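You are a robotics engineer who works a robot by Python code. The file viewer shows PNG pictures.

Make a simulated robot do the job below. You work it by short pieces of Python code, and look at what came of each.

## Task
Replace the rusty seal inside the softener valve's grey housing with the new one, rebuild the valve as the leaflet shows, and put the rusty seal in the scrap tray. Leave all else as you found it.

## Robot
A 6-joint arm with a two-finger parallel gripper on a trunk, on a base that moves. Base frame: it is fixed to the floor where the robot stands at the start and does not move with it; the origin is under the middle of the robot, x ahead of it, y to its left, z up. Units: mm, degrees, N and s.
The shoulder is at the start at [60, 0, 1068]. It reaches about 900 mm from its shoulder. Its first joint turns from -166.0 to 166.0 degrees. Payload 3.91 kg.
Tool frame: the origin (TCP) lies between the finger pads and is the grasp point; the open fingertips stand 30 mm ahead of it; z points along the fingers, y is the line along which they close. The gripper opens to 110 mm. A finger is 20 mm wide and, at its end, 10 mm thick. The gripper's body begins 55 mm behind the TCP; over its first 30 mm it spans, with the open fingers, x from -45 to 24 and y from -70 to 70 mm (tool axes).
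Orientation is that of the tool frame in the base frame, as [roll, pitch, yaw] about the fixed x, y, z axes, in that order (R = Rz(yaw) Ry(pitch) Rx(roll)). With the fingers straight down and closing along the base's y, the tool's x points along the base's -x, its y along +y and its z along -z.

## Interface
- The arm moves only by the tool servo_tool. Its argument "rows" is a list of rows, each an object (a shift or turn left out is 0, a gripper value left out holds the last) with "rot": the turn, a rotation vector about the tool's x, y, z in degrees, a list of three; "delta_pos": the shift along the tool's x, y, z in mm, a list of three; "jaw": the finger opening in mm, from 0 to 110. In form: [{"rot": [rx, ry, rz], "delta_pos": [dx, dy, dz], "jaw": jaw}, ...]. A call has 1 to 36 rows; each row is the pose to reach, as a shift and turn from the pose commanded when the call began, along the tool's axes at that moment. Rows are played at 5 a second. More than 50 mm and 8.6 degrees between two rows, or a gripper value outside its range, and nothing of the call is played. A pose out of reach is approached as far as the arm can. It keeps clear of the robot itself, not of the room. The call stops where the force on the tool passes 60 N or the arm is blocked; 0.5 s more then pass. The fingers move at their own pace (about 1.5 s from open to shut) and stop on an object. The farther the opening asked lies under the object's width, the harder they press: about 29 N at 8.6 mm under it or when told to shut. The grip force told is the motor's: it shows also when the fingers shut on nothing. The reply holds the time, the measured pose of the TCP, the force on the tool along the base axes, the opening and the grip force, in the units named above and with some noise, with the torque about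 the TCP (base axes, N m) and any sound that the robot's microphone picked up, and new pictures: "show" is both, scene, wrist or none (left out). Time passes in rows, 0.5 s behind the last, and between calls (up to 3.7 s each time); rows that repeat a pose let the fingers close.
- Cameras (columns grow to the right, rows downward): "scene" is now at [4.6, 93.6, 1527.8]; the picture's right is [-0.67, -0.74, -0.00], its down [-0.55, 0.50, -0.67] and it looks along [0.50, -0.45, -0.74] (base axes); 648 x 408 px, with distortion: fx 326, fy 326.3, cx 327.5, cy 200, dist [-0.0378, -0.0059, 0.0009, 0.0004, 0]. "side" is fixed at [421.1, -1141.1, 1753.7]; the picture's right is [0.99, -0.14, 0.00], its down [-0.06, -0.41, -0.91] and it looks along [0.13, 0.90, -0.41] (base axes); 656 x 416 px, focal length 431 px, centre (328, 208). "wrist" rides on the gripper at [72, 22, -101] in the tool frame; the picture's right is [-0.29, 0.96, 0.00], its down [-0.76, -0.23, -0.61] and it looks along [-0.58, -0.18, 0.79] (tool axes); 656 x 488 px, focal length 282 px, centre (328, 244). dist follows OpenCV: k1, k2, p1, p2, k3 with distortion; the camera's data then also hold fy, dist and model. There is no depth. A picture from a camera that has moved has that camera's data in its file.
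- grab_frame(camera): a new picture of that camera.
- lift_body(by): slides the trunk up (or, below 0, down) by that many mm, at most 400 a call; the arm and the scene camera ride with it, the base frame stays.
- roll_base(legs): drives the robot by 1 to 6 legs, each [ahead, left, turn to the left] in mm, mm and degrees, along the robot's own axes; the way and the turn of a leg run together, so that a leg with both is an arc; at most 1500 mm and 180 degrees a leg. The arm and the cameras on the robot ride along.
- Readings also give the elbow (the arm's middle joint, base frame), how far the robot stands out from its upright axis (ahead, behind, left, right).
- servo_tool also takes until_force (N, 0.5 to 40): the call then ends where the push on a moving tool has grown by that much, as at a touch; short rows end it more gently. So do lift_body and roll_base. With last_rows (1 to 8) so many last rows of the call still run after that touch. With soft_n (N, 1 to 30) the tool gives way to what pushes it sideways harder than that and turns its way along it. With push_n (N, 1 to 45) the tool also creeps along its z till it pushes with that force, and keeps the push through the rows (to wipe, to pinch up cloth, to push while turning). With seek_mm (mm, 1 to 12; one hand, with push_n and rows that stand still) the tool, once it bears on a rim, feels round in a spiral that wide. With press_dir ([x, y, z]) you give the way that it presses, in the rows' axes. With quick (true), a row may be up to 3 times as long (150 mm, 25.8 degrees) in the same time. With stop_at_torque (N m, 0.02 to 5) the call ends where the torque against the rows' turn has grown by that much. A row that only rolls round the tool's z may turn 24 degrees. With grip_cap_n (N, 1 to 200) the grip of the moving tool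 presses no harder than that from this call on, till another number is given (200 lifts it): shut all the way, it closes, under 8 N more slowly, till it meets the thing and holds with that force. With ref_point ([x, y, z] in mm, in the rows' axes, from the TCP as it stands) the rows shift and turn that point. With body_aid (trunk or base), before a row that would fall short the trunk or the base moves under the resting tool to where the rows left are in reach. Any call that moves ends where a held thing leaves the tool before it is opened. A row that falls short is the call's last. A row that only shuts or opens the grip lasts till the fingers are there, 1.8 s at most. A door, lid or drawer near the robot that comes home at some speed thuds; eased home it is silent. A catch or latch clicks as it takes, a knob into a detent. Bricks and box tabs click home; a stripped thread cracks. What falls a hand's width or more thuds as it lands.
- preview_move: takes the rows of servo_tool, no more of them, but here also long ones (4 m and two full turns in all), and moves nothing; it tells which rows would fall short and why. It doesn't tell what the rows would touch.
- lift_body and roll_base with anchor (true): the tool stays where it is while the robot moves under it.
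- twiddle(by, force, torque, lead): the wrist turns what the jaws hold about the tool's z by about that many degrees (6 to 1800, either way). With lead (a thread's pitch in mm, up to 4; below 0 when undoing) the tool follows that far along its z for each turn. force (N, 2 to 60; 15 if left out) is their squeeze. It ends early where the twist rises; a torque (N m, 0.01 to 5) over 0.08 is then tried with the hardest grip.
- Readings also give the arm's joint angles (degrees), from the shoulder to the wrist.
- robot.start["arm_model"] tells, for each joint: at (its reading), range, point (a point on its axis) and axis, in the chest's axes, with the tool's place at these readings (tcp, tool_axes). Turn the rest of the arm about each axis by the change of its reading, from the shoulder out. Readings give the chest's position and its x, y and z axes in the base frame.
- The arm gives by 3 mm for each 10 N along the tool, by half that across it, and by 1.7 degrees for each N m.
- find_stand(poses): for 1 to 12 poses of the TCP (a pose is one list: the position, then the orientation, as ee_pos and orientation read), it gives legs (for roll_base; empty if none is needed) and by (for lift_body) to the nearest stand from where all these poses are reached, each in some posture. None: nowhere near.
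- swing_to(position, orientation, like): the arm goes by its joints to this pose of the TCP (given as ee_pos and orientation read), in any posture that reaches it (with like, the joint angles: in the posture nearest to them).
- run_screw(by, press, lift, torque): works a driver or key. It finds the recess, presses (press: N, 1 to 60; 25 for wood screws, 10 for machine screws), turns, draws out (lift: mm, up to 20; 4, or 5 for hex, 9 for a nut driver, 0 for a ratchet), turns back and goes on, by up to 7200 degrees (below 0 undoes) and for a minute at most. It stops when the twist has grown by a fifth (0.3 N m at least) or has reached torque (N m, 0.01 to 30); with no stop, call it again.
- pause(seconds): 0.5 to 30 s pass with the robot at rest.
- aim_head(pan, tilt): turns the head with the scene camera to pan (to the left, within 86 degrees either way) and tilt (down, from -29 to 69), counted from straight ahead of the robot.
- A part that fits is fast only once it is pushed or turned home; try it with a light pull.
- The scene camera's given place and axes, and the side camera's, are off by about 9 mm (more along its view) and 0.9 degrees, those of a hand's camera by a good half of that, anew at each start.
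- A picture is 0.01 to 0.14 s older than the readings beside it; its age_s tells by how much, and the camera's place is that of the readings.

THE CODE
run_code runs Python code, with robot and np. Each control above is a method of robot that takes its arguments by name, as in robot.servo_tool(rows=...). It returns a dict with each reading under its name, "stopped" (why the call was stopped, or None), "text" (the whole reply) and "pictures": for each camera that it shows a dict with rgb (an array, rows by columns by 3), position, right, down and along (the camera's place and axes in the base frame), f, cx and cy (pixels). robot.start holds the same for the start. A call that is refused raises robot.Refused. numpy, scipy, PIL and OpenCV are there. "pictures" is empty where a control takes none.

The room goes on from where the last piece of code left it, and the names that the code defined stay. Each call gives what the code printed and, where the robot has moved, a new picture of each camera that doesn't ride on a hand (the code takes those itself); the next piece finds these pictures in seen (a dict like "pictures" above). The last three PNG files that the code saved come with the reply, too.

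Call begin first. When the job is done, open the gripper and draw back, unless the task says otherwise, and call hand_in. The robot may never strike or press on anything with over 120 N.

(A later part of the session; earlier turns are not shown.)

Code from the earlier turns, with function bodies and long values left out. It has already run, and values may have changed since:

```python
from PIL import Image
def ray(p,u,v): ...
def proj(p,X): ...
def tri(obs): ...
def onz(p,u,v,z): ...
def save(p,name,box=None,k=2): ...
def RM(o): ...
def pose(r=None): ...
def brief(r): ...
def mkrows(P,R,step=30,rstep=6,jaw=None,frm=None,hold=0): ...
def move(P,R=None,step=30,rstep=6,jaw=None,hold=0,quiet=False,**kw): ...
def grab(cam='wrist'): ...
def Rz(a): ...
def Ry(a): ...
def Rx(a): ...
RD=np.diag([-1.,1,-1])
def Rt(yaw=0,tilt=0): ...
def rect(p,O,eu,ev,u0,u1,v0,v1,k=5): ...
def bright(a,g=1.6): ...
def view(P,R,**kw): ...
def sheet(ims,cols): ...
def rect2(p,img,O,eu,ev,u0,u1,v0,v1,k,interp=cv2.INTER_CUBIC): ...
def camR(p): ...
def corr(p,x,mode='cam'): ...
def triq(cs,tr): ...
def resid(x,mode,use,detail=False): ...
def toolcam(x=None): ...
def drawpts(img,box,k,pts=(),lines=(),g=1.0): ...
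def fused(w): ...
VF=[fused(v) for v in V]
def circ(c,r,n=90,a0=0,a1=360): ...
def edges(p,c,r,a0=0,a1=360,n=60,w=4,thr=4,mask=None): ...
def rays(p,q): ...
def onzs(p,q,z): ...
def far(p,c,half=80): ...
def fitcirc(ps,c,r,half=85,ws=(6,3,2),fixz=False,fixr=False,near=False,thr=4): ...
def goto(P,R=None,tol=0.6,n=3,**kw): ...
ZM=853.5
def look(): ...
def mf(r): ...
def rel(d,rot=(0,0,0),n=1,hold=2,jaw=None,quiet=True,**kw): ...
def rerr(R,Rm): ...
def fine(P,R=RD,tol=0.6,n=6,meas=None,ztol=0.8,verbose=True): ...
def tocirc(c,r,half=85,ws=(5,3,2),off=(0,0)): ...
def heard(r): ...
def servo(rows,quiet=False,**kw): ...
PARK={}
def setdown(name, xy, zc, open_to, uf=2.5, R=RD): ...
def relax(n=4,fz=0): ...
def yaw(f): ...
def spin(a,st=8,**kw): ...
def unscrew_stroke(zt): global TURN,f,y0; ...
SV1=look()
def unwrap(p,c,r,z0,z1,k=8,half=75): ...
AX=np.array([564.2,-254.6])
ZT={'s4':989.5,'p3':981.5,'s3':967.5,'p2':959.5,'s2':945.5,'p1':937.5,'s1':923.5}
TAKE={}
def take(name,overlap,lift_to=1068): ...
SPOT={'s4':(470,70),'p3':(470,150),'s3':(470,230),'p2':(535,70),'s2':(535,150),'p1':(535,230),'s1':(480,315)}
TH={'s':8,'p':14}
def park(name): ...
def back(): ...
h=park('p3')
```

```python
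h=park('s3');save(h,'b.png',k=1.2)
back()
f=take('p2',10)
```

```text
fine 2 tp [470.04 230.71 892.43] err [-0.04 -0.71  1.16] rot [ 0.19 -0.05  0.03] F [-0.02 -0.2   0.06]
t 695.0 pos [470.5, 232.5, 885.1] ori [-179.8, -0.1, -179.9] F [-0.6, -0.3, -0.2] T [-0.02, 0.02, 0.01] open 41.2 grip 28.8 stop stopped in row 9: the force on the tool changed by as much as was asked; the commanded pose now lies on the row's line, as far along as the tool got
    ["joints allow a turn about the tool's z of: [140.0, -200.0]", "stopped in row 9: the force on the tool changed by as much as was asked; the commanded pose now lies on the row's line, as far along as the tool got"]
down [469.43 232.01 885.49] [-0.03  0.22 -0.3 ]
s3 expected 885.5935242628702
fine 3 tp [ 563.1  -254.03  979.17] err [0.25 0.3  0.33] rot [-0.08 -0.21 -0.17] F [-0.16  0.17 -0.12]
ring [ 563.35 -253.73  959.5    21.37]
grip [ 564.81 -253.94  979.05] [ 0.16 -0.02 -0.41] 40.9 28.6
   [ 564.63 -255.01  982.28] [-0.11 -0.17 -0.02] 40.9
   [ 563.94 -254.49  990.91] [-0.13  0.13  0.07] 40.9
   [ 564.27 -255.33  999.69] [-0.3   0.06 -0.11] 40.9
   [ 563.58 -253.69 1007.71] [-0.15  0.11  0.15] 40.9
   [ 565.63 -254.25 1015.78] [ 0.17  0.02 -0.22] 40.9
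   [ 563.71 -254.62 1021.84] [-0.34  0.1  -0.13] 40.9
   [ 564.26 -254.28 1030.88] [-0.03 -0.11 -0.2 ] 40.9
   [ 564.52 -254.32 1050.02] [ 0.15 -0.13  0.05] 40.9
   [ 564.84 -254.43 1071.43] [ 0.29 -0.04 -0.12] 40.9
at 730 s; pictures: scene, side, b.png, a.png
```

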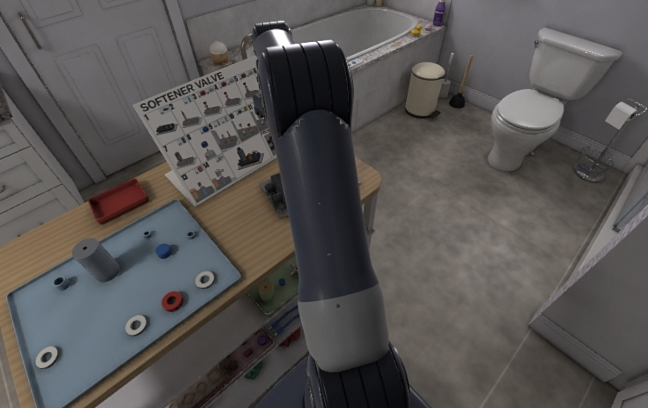

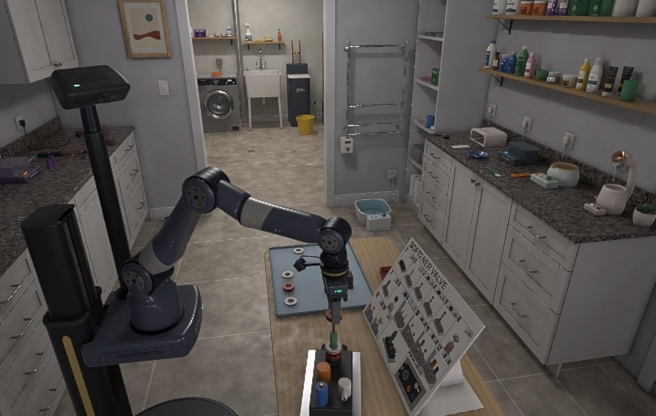

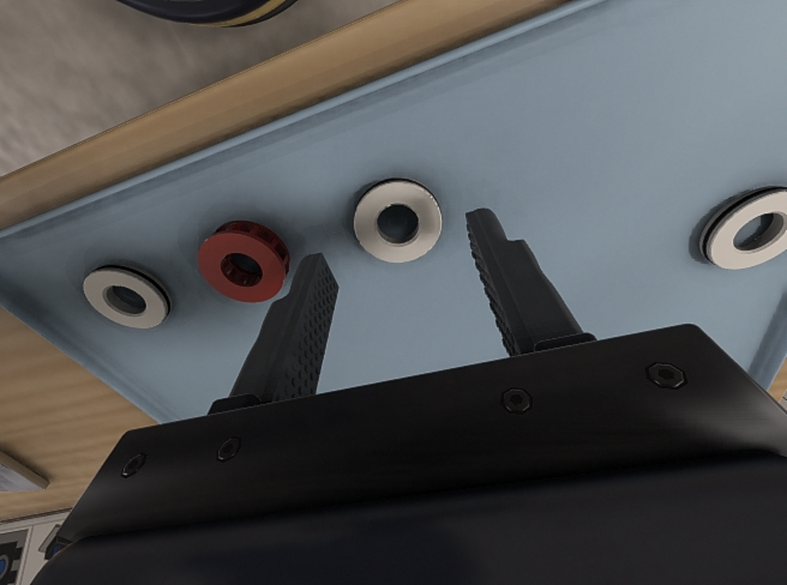

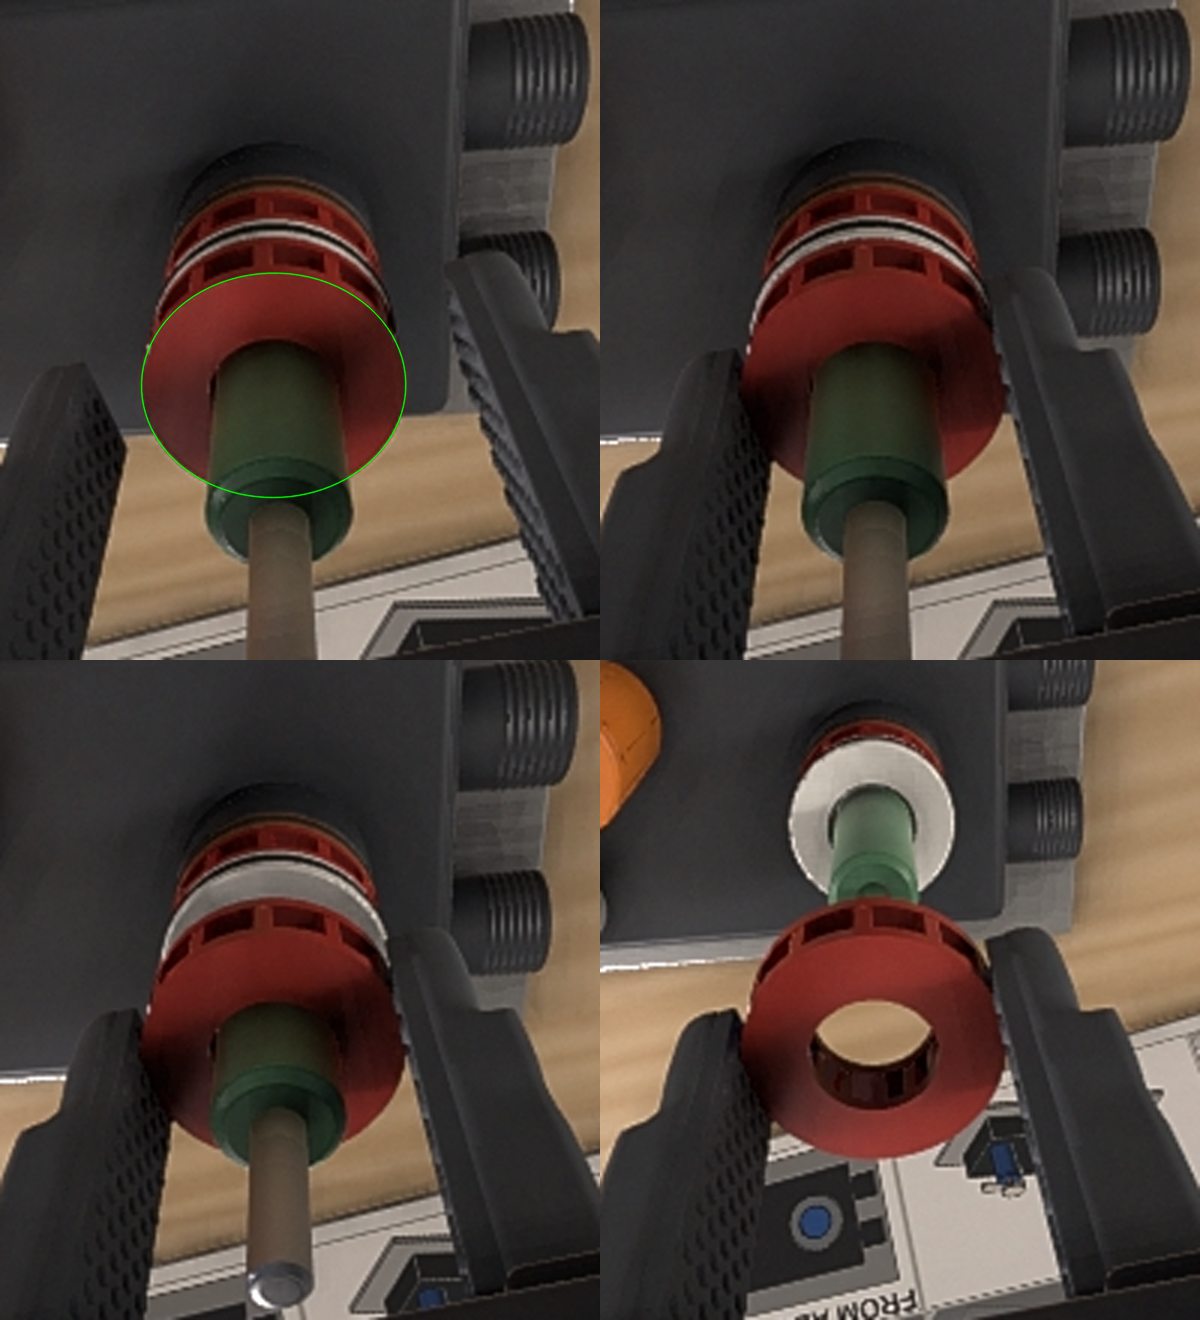

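```python
q=proj(SV1,[565,-254.6,955])[0].astype(int);b=(q[0]-90,max(0,q[1]-110),q[0]+90,q[1]+110)
print('rod top',tri([(SV1,b[2]-1-(438+.5)/6+.5,b[3]-1-(194+.5)/6+.5),(TAKE['s3']['open'],240+283.5/3-.5,90+621.5/3-.5),(TAKE['s4']['open'],240+277.5/3-.5,90+497.5/3-.5)]))
h=park('p2');save(h,'b.png',k=1.2)
back()
```

```text
rod top (array([ 563.64, -253.58, 1020.84]), [0.6, 0.4, 0.4])
fine 1 tp [534.64  68.43 895.22] err [ 0.36  1.57 -0.17] rot [ 0.1  -0.04  0.04] F [-0.12  0.18 -0.46]
t 740.2 pos [535.5, 68.8, 886.7] ori [-179.9, -0.1, 179.9] F [0.4, 1.0, -0.3] T [0.01, -0.01, 0.01] open 40.9 grip 29.1 stop stopped in row 12: the force on the tool changed by as much as was asked; the commanded pose now lies on the row's line, as far along as the tool got
    ["joints allow a turn about the tool's z of: [160.0, -180.0]", "stopped in row 12: the force on the tool changed by as much as was asked; the commanded pose now lies on the row's line, as far along as the tool got"]
down [535.39  69.53 886.98] [-0.31 -0.08  0.04]
p2 expected 887.0478945414749
at 749 s; pictures: scene, side, b.png
```

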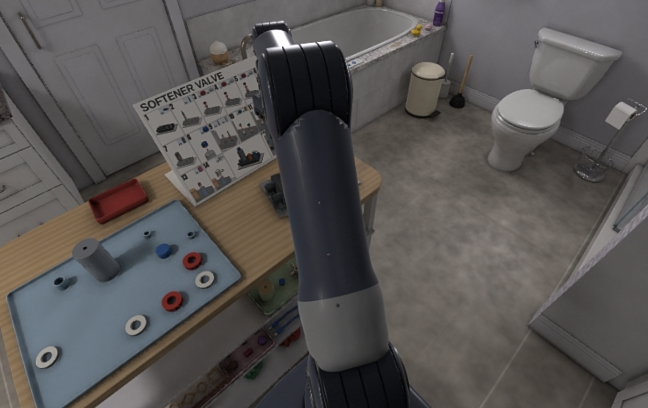

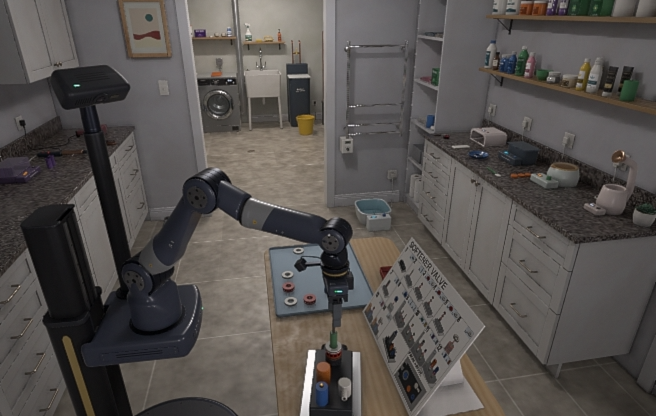

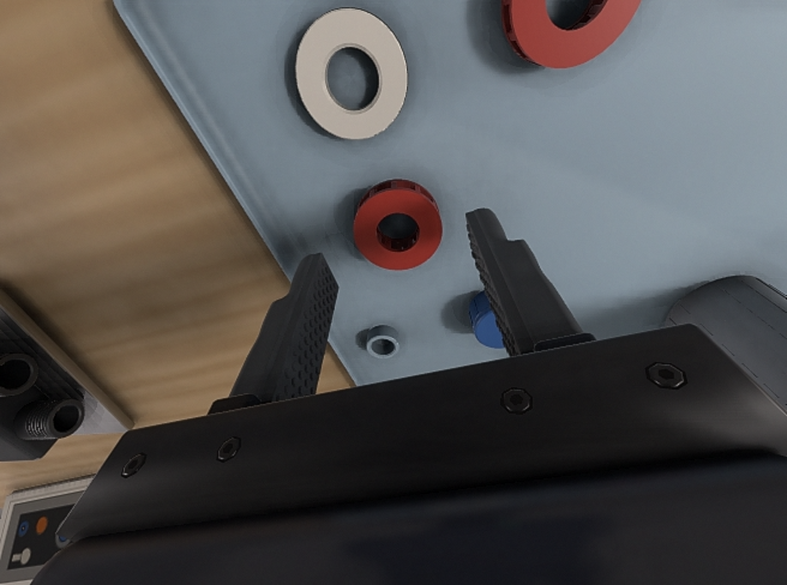

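```python
f=take('s2',5.5)
```

```text
fine 2 tp [ 564.42 -253.49  969.93] err [-0.38 -0.34  0.07] rot [0.27 0.04 0.08] F [-0.03  0.04  0.13]
ring [ 564.03 -253.82  945.5    21.31]
grip [ 564.32 -253.95  970.7 ] [0.52 0.33 1.56] 41.2 28.9
   [ 563.78 -255.24  973.42] [ 0.09  0.13 -0.09] 41.2
   [ 564.66 -254.07  981.94] [-0.02 -0.08 -0.25] 41.2
   [ 562.95 -253.85  990.46] [ 0.06 -0.03 -0.34] 41.2
   [ 564.25 -254.34  998.44] [ 0.1  -0.25 -0.24] 41.2
   [ 563.41 -253.26 1007.2 ] [0.43 0.25 0.13] 41.2
   [ 564.36 -253.57 1013.82] [-0.31  0.08  0.1 ] 41.2
   [ 565.09 -254.72 1023.08] [-0.17 -0.34 -0.31] 41.2
   [ 563.96 -255.43 1041.15] [ 0.29 -0.08  0.09] 41.2
   [ 563.49 -255.25 1063.12] [-0.09 -0.06  0.16] 41.2
   [ 565.46 -254.81 1082.48] [-0.12  0.13 -0.12] 41.2
at 776 s; pictures: scene, side, a.png
```

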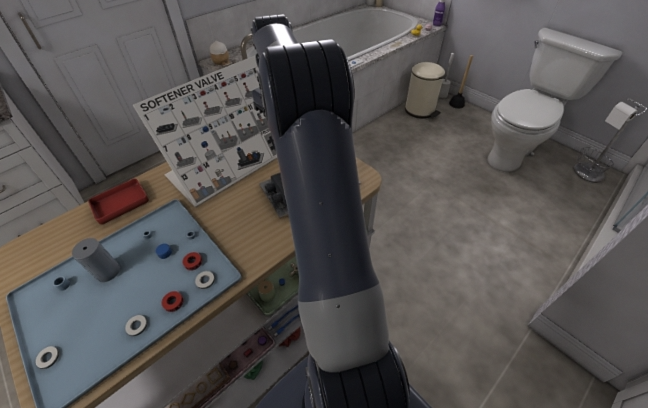

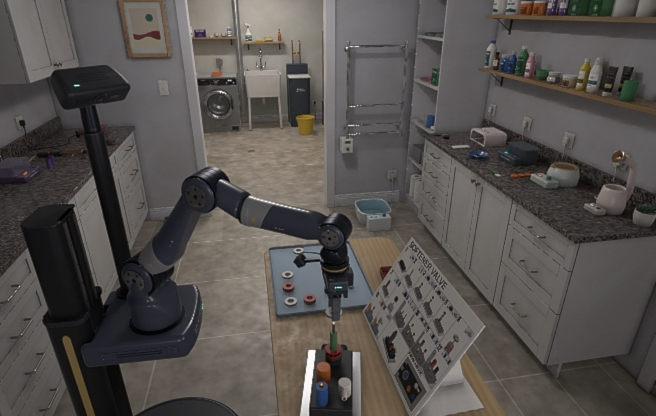

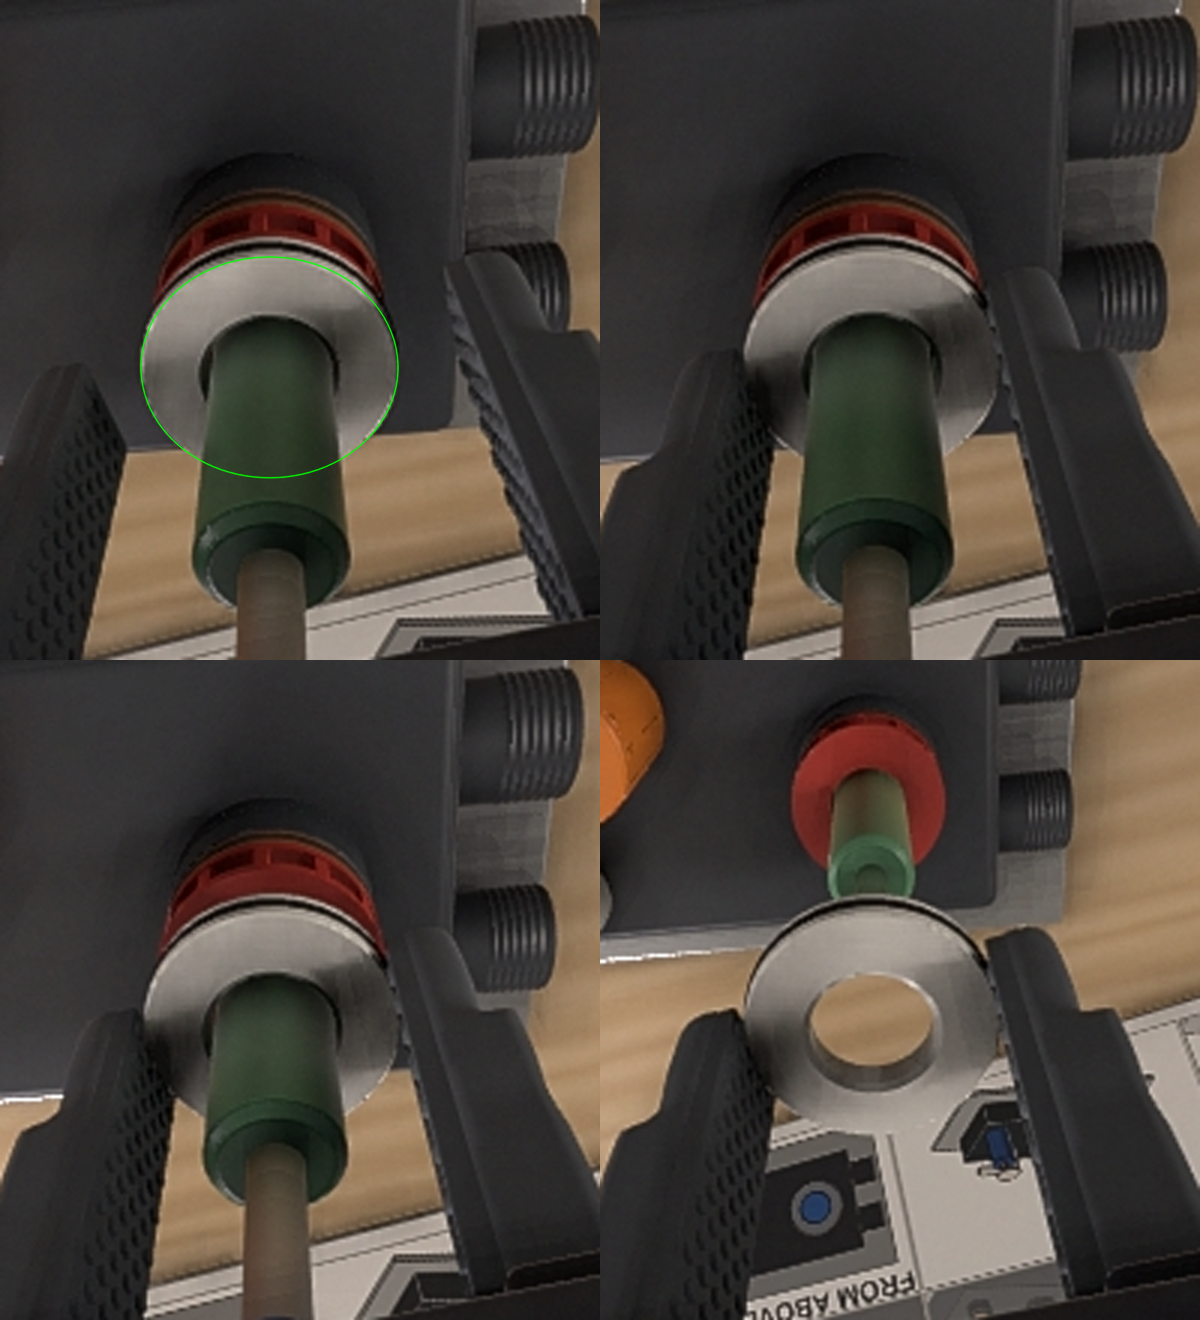

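```python
h=park('s2')
o0,e=tri([(VF[0],268,131),(VF[1],320,68),(VF[2],367,114),(VF[4],291,188)]);ox,e,n=fitcirc([VF[i] for i in (0,1,2,3,4,5,7)],o0,17,ws=(4,2));print('orange',ox,e)
RTL=Rt(0,42);CORN=np.array([10,0,30.])
def tcp_for(corner,R=RTL): return np.array(corner,float)-R@CORN
move([530,60,1010],RD,quiet=True)
move([545,-130,1085],RD,quiet=True,hold=3)
P=tcp_for([563.5,-254.3,1040]);print(P)
print(robot.preview_move(rows=mkrows(P,RTL))['text'])
rows=mkrows(P,RTL,step=100,rstep=50)+mkrows(tcp_for([563.5,-254.3,917]),RTL,step=1000,rstep=100)
print(robot.preview_move(rows=rows)['text'])
```

```text
fine 1 tp [535.6  149.62 894.36] err [-0.6   0.38  0.34] rot [0.05 0.02 0.23] F [-0.06  0.    0.05]
t 786.2 pos [534.6, 151.3, 887.1] ori [180.0, -0.1, 179.7] F [-0.1, -0.4, 0.0] T [-0.01, -0.02, -0.03] open 41.2 grip 28.6 stop stopped in row 9: the force on the tool changed by as much as was asked; the commanded pose now lies on the row's line, as far along as the tool got
    ["joints allow a turn about the tool's z of: [150.0, -190.0]", "stopped in row 9: the force on the tool changed by as much as was asked; the commanded pose now lies on the row's line, as far along as the tool got"]
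down [535.17 150.87 887.26] [-0.48 -0.25 -0.34]
s2 expected 886.6976229910165
orange [ 526.19 -327.47  949.18   16.82] 0.3429820663649785
[ 550.86 -254.3  1068.99]
every row is in reach
every row is in reach
at 794 s; pictures: scene, side
```

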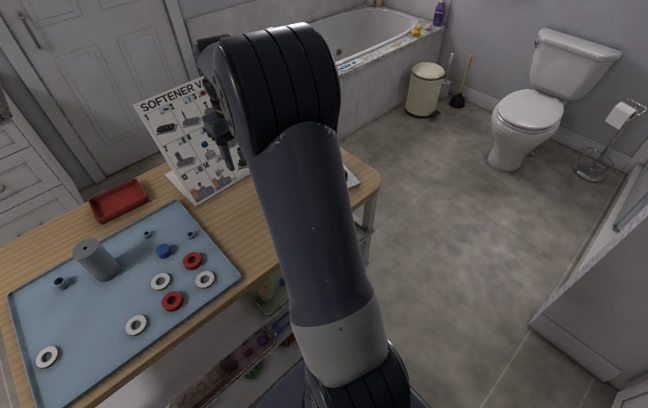

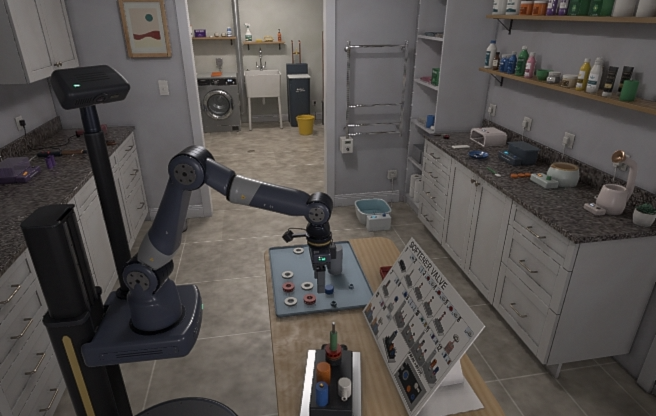

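```python
AX=np.array([564.0,-254.3])
r=move(tcp_for([563.5,-254.3,1040]),RTL,hold=3,jaw=56,step=20,rstep=4);print(r['joint angles'])
f=fine(tcp_for([563.5,-254.3,1030]),RTL,tol=1,ztol=2,n=3)
r=rel([0,0,-85],n=17,hold=2,until_force=3)
f=look();print(f['tp']+f['tR']@CORN,f['F'],f['r']['joint angles'])
def corner(f): return f['tp']+f['tR']@CORN
def showring(f,zs,box=(220,110,440,330),k=5,r_=21.8,flip=True):
    a=drawpts(f['rgb'],box,k,lines=[proj(f,circ([*AX,z],r_)) for z in zs],g=1.5)
    return np.ascontiguousarray(a[::-1,::-1]) if flip else a
Image.fromarray(showring(f,[937.5,923.5,915.5],box=(200,60,460,330),k=4)).save('a.png')
save(grab('side'),'b.png',(250,260,400,410),6)
```

```text
t 796.7 pos [551.2, -257.5, 1068.8] ori [-179.4, 42.1, -179.6] F [0.6, -0.2, -0.5] T [-0.03, 0.01, 0.02] open 56.3 grip 0.1 stop None
    ['mean force: [0.31, -0.14, 0.36]', "joints allow a turn about the tool's z of: [240.0, -100.0]"]
[35.8, 28.9, 0.0, 88.3, 43.3, 34.3, -66.4]
fine 2 tp [ 551.4  -254.22 1058.25] err [-0.55 -0.08  0.74] rot [-0.2  -0.01  0.05] F [ 0.16  0.48 -0.08]
[ 564.52 -253.89  945.1 ] [ 0.03 -0.32  0.2 ] [35.8, 38.6, 0.0, 92.8, 63.0, 26.2, -88.6]
at 804 s; pictures: scene, side, a.png, b.png
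```

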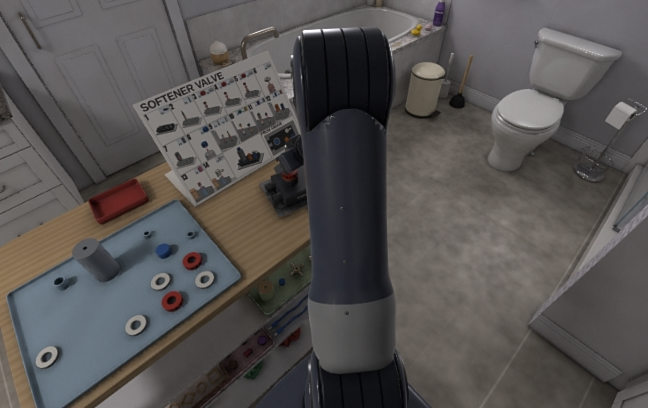

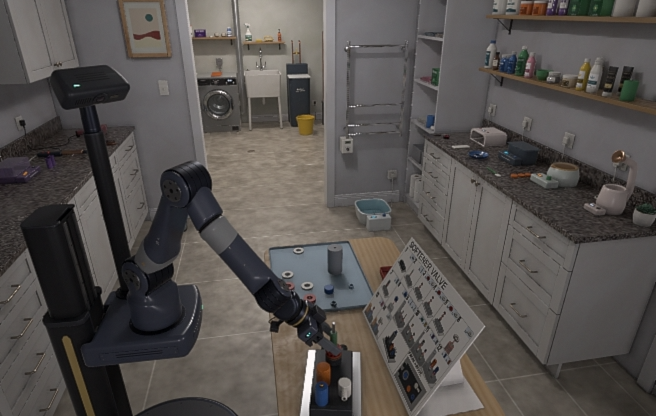

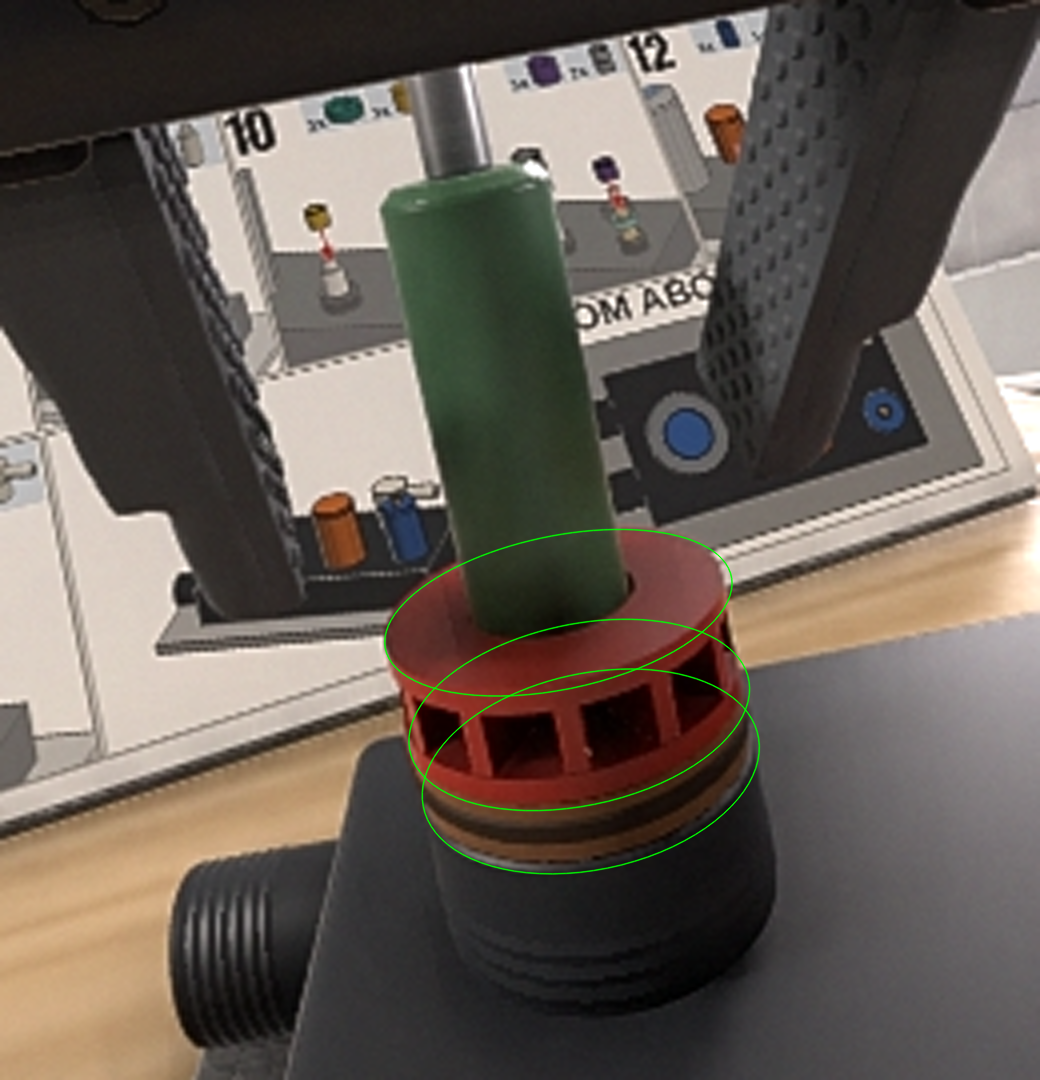

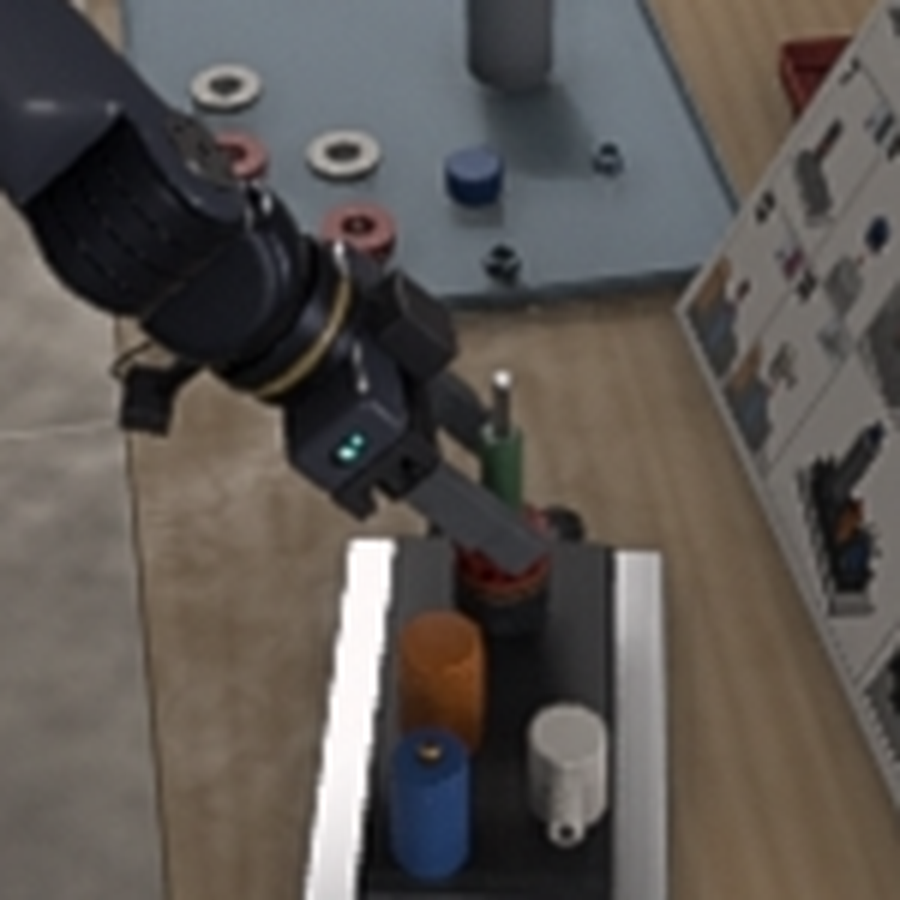

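```python
def take_tilt(name,zc,box=(200,90,460,330)):
    f=look();d=np.array([AX[0]-0.3,AX[1],zc+2])-corner(f)
    r=rel(d,n=max(1,int(np.linalg.norm(d)/4)),hold=2,until_force=3)
    if r['stopped']: return
    f0=fine(tcp_for([AX[0]-0.3,AX[1],zc]),RTL,tol=0.8,ztol=0.5,n=8);print('corner',corner(f0))
    servo([{'jaw':0}]*3,quiet=True)
    f1=look();print('grip',corner(f1),f1['F'],f1['r']['opening'],f1['r']['grip_force'])
    TAKE[name]=dict(open=f0,held=f1)
    r=rel([0,0,5],n=5,hold=0,until_force=5)
    f=look();print(corner(f),f['F'],f['r']['opening'])
    zs=[ZT[name],ZT[name]-TH[name[0]]]
    Image.fromarray(sheet([showring(f0,zs,box,3),showring(f1,zs,box,3),showring(f,[],box,3)],2)).save('a.png')
    return f
f=take_tilt('p1',926.5)
```

```text
fine 4 tp [ 550.97 -254.2   955.59] err [ 0.09 -0.1  -0.1 ] rot [-0.27  0.06 -0.03] F [0.02 0.27 0.12]
corner [ 563.64 -254.06  926.62]
grip [ 563.2  -253.22  926.38] [1.08 0.23 1.68] 41.0 28.7
[ 561.74 -253.73  930.94] [ 0.09  0.18 -0.17] 41.0
at 815 s; pictures: scene, side, a.png
```

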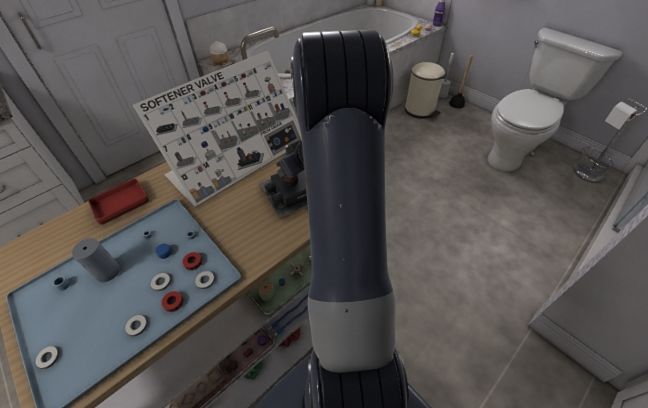

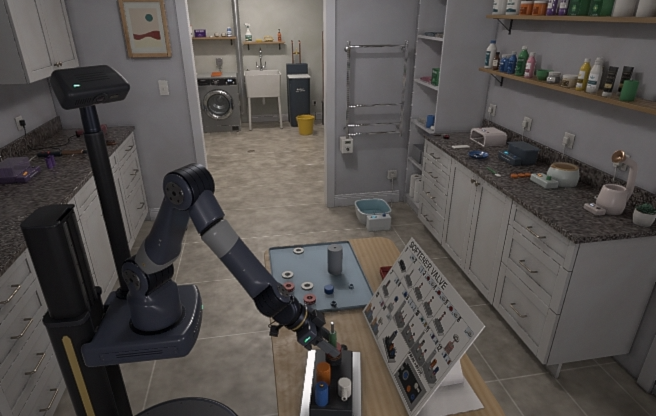

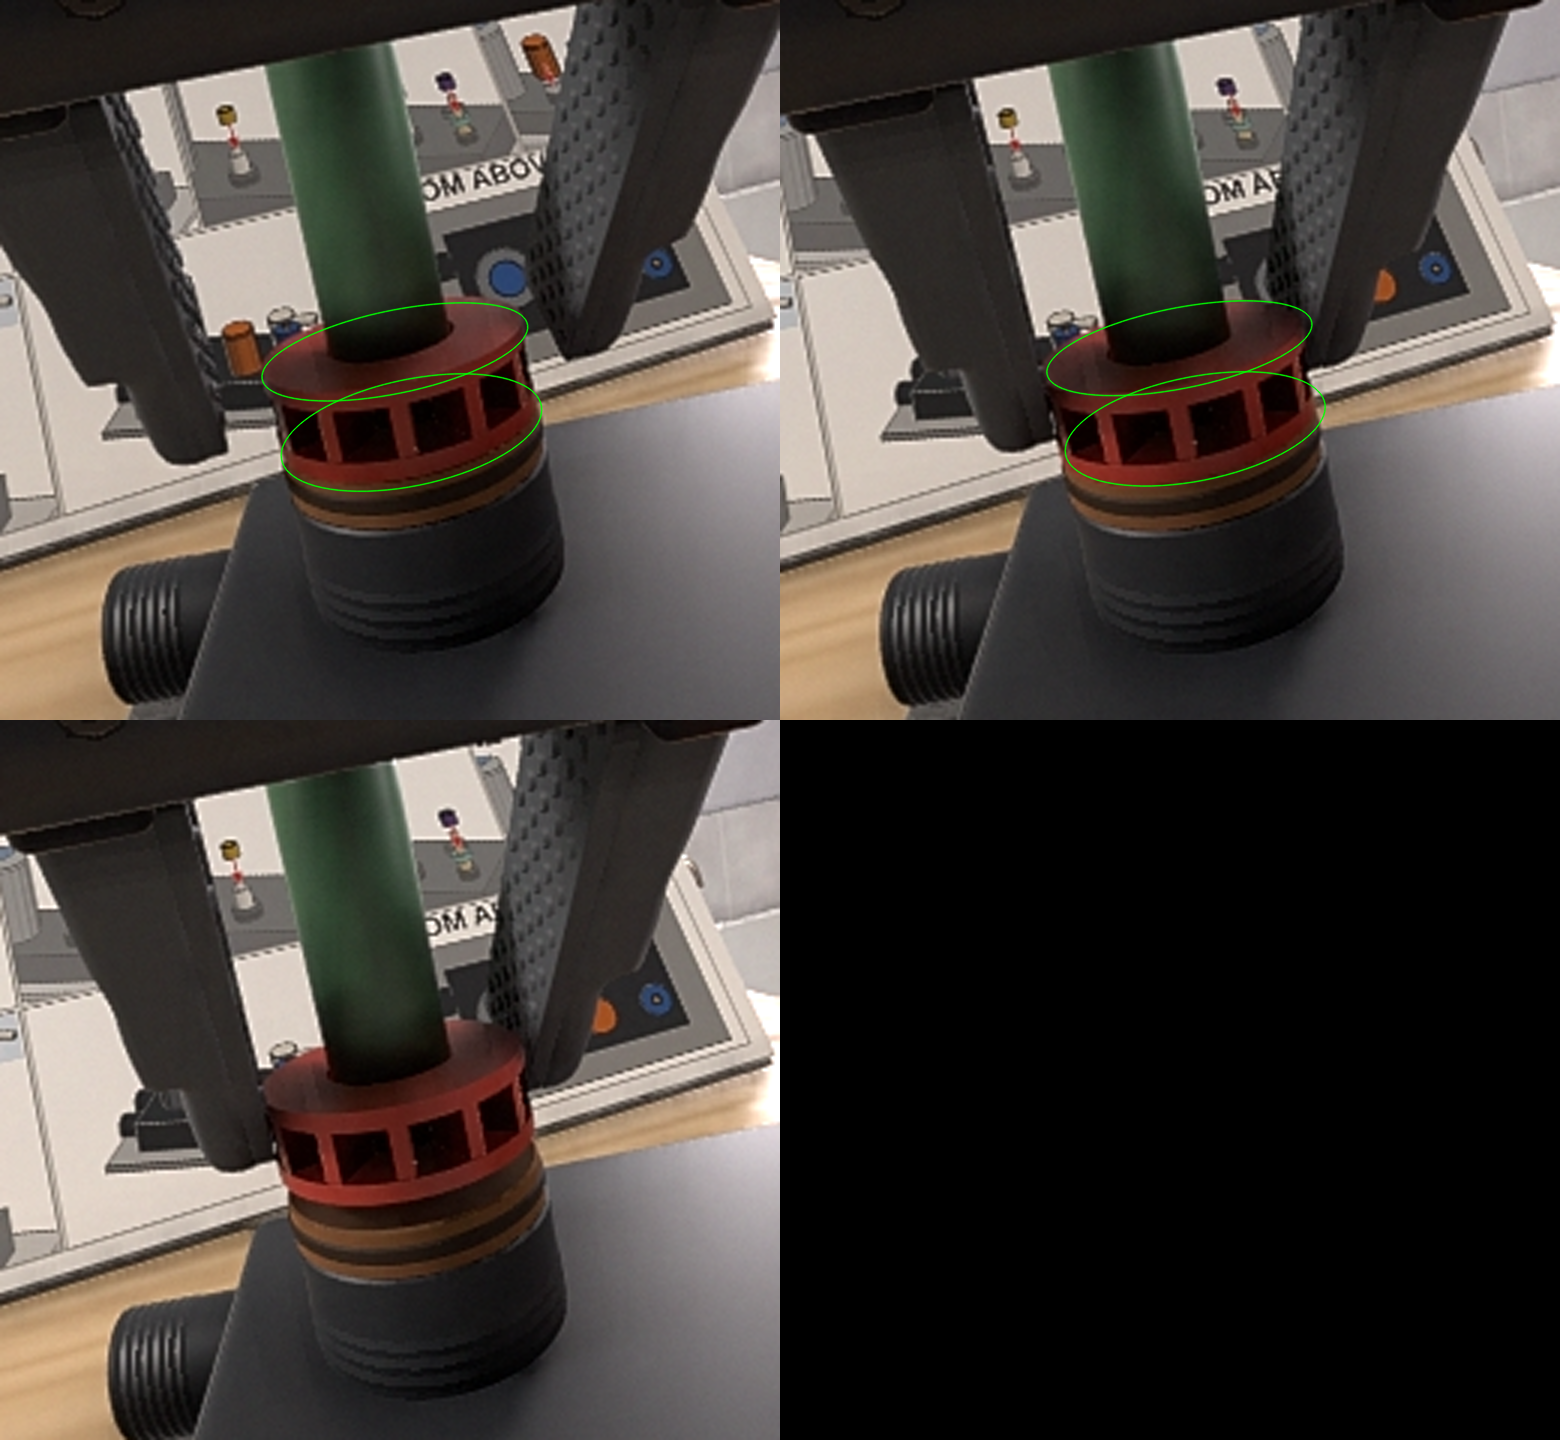

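```python
def lift_tilt(f,to=1040,c=None):
    LOG=[]
    c=np.array([AX[0]-0.5,AX[1]+0.3]) if c is None else c
    while corner(f)[2]<to:
        e=np.clip((c-corner(f)[:2])*0.4,-0.7,0.7)+np.clip(f['F'][:2]*0.1,-0.5,0.5)
        d=7 if corner(f)[2]<992 else 18
        r=rel([*e,d],n=4,hold=0,until_force=4)
        f=look();LOG.append(f);print('  ',corner(f),f['F'],f['r']['opening'])
        if r['stopped'] or np.abs(f['F']).max()>4: break
    idx=np.linspace(0,len(LOG)-1,6).astype(int)
    ims=[]
    for i in idx:
        q=LOG[i];a=drawpts(q['rgb'],(230,30,430,330),2.5,lines=[proj(q,circ([*AX,988],9.5))],g=1.5);ims.append(a[::-1,::-1])
    Image.fromarray(sheet(ims,3)).save('a.png')
    return f
f=lift_tilt(f)
```

```text
[ 563.32 -254.99  937.37] [ 0.09  0.24 -0.29] 41.0
   [ 565.28 -253.93  945.46] [-0.29  0.15 -0.24] 41.0
   [ 564.01 -253.14  953.23] [ 0.14 -0.12 -0.47] 41.0
   [ 563.37 -254.06  959.46] [-0.03  0.   -0.09] 41.0
   [ 563.95 -254.01  965.57] [ 0.28 -0.47  0.08] 41.0
   [ 563.52 -253.26  972.72] [ 0.47 -0.02 -0.05] 41.0
   [ 563.52 -254.01  980.36] [-0.23 -0.21 -0.21] 41.0
   [ 563.06 -254.33  987.8 ] [ 0.   -0.14 -0.3 ] 41.0
   [ 563.61 -252.98  993.53] [ 0.24 -0.26 -0.31] 41.0
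   [ 563.72 -254.7  1013.24] [-0.02 -0.28 -0.21] 41.0
   [ 563.4  -254.06 1030.86] [-0.34  0.33  0.28] 41.0
   [ 563.48 -253.93 1048.33] [-0.08  0.09 -0.2 ] 41.0
at 835 s; pictures: scene, side, a.png
```

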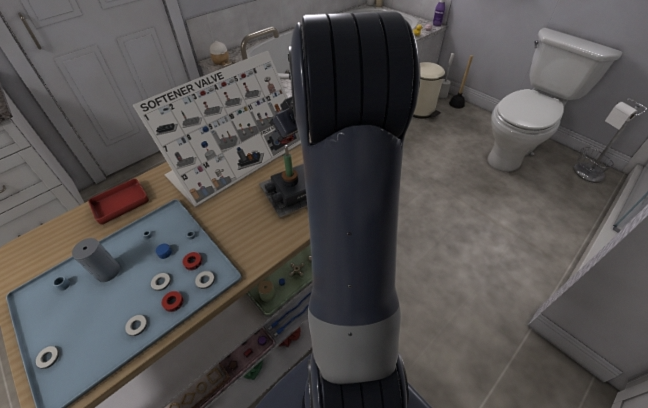

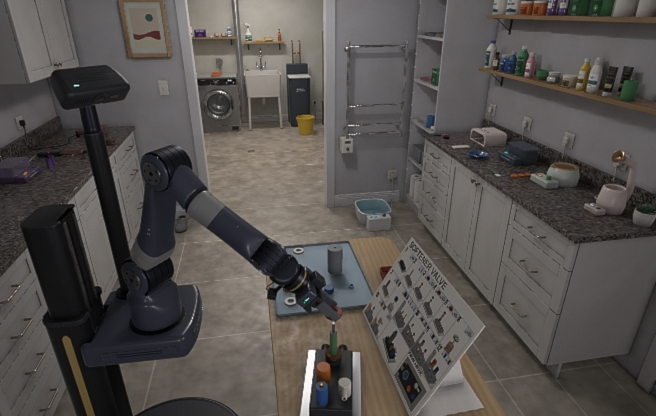

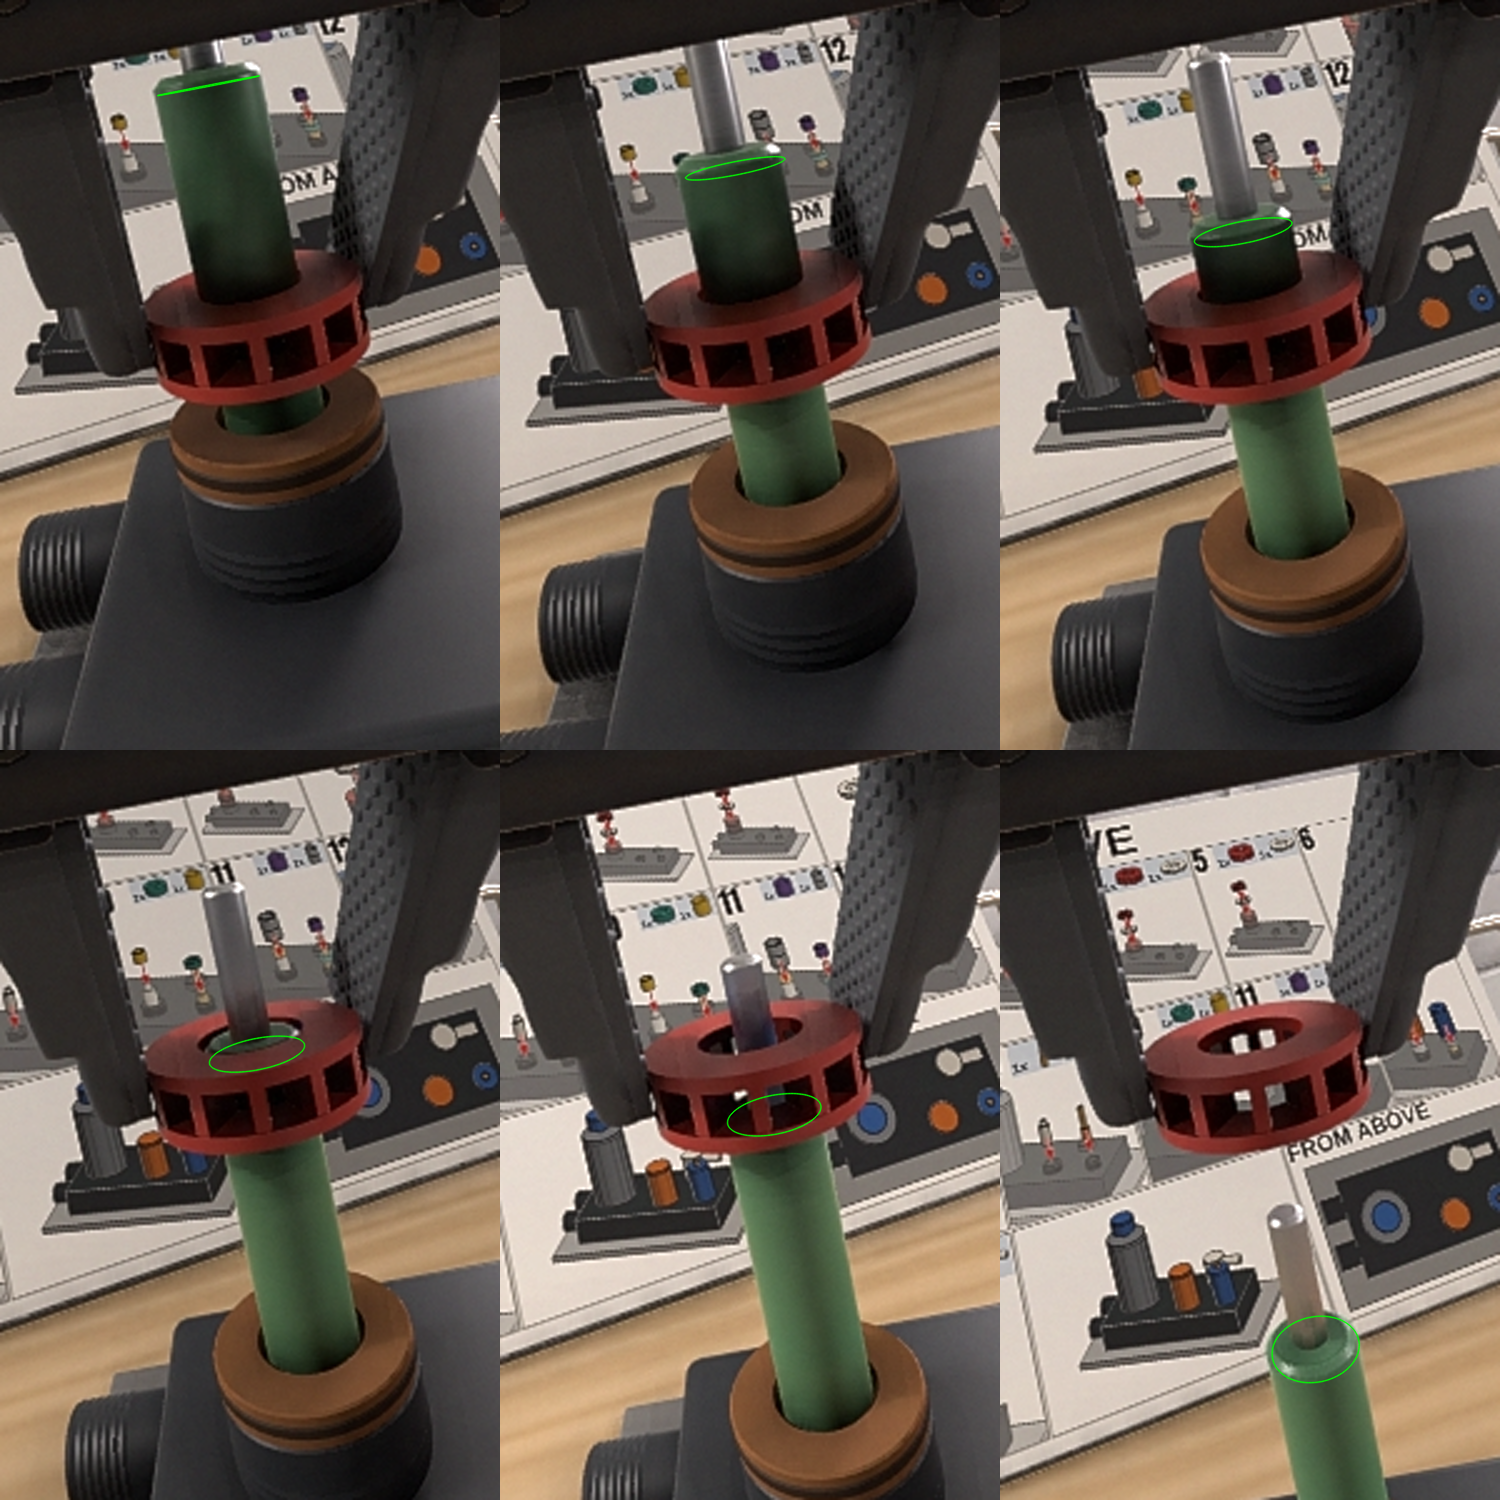

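```python
def park_tilt(name,below,R=RTL):
    xy=SPOT[name]
    r=move(tcp_for([550,-130,1055]),RTL,quiet=True,step=20,hold=1)
    P=tcp_for([*xy,1030],R)
    print(robot.preview_move(rows=mkrows(P,R)+mkrows(tcp_for([*xy,ZM+2],R),R,step=1000,rstep=100))['text'])
    r=move(P,R,quiet=True,step=20,rstep=3,hold=3);print(r['joint angles'])
    r=move(tcp_for([*xy,ZM+below+18],R),R,quiet=True,step=12,hold=3);print(r['joint angles'])
    zc=tcp_for([*xy,ZM+below],R)
    g=setdown(name,zc[:2],zc[2],58,R=R,uf=2)
    print('corner',corner(PARK[name]['held']))
    rel([0,0,30],n=5,hold=1)
    h=look();PARK[name]['after']=h
    return h
h=park_tilt('p1',2.7)
Image.fromarray(np.ascontiguousarray(sheet([drawpts(q['rgb'],(200,90,460,330),2.5,g=1.4)[::-1,::-1] for q in (PARK['p1']['held'],PARK['p1']['open'],h)],2))).save('a.png')
```

```text
every row is in reach
[-35.1, 24.4, 0.0, 96.7, -47.6, 31.3, 70.6]
[-35.4, 44.4, 0.0, 101.4, -95.0, 23.1, 123.5]
fine 2 tp [521.54 229.32 892.56] err [0.82 0.68 0.62] rot [ 0.05 -0.03 -0.1 ] F [ 0.19 -0.14 -0.37]
t 851.6 pos [529.1, 229.4, 885.2] ori [-179.9, 41.9, -179.8] F [0.2, 0.0, -0.6] T [-0.02, -0.01, 0.02] open 41.0 grip 28.9 stop stopped in row 12: the force on the tool changed by as much as was asked; the commanded pose now lies on the row's line, as far along as the tool got
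    ["joints allow a turn about the tool's z of: [40.0, -300.0]", "stopped in row 12: the force on the tool changed by as much as was asked; the commanded pose now lies on the row's line, as far along as the tool got"]
down [529.31 229.37 885.38] [ 0.33  0.1  -0.12]
corner [541.96 229.39 856.4 ]
at 855 s; pictures: scene, side, a.png
```

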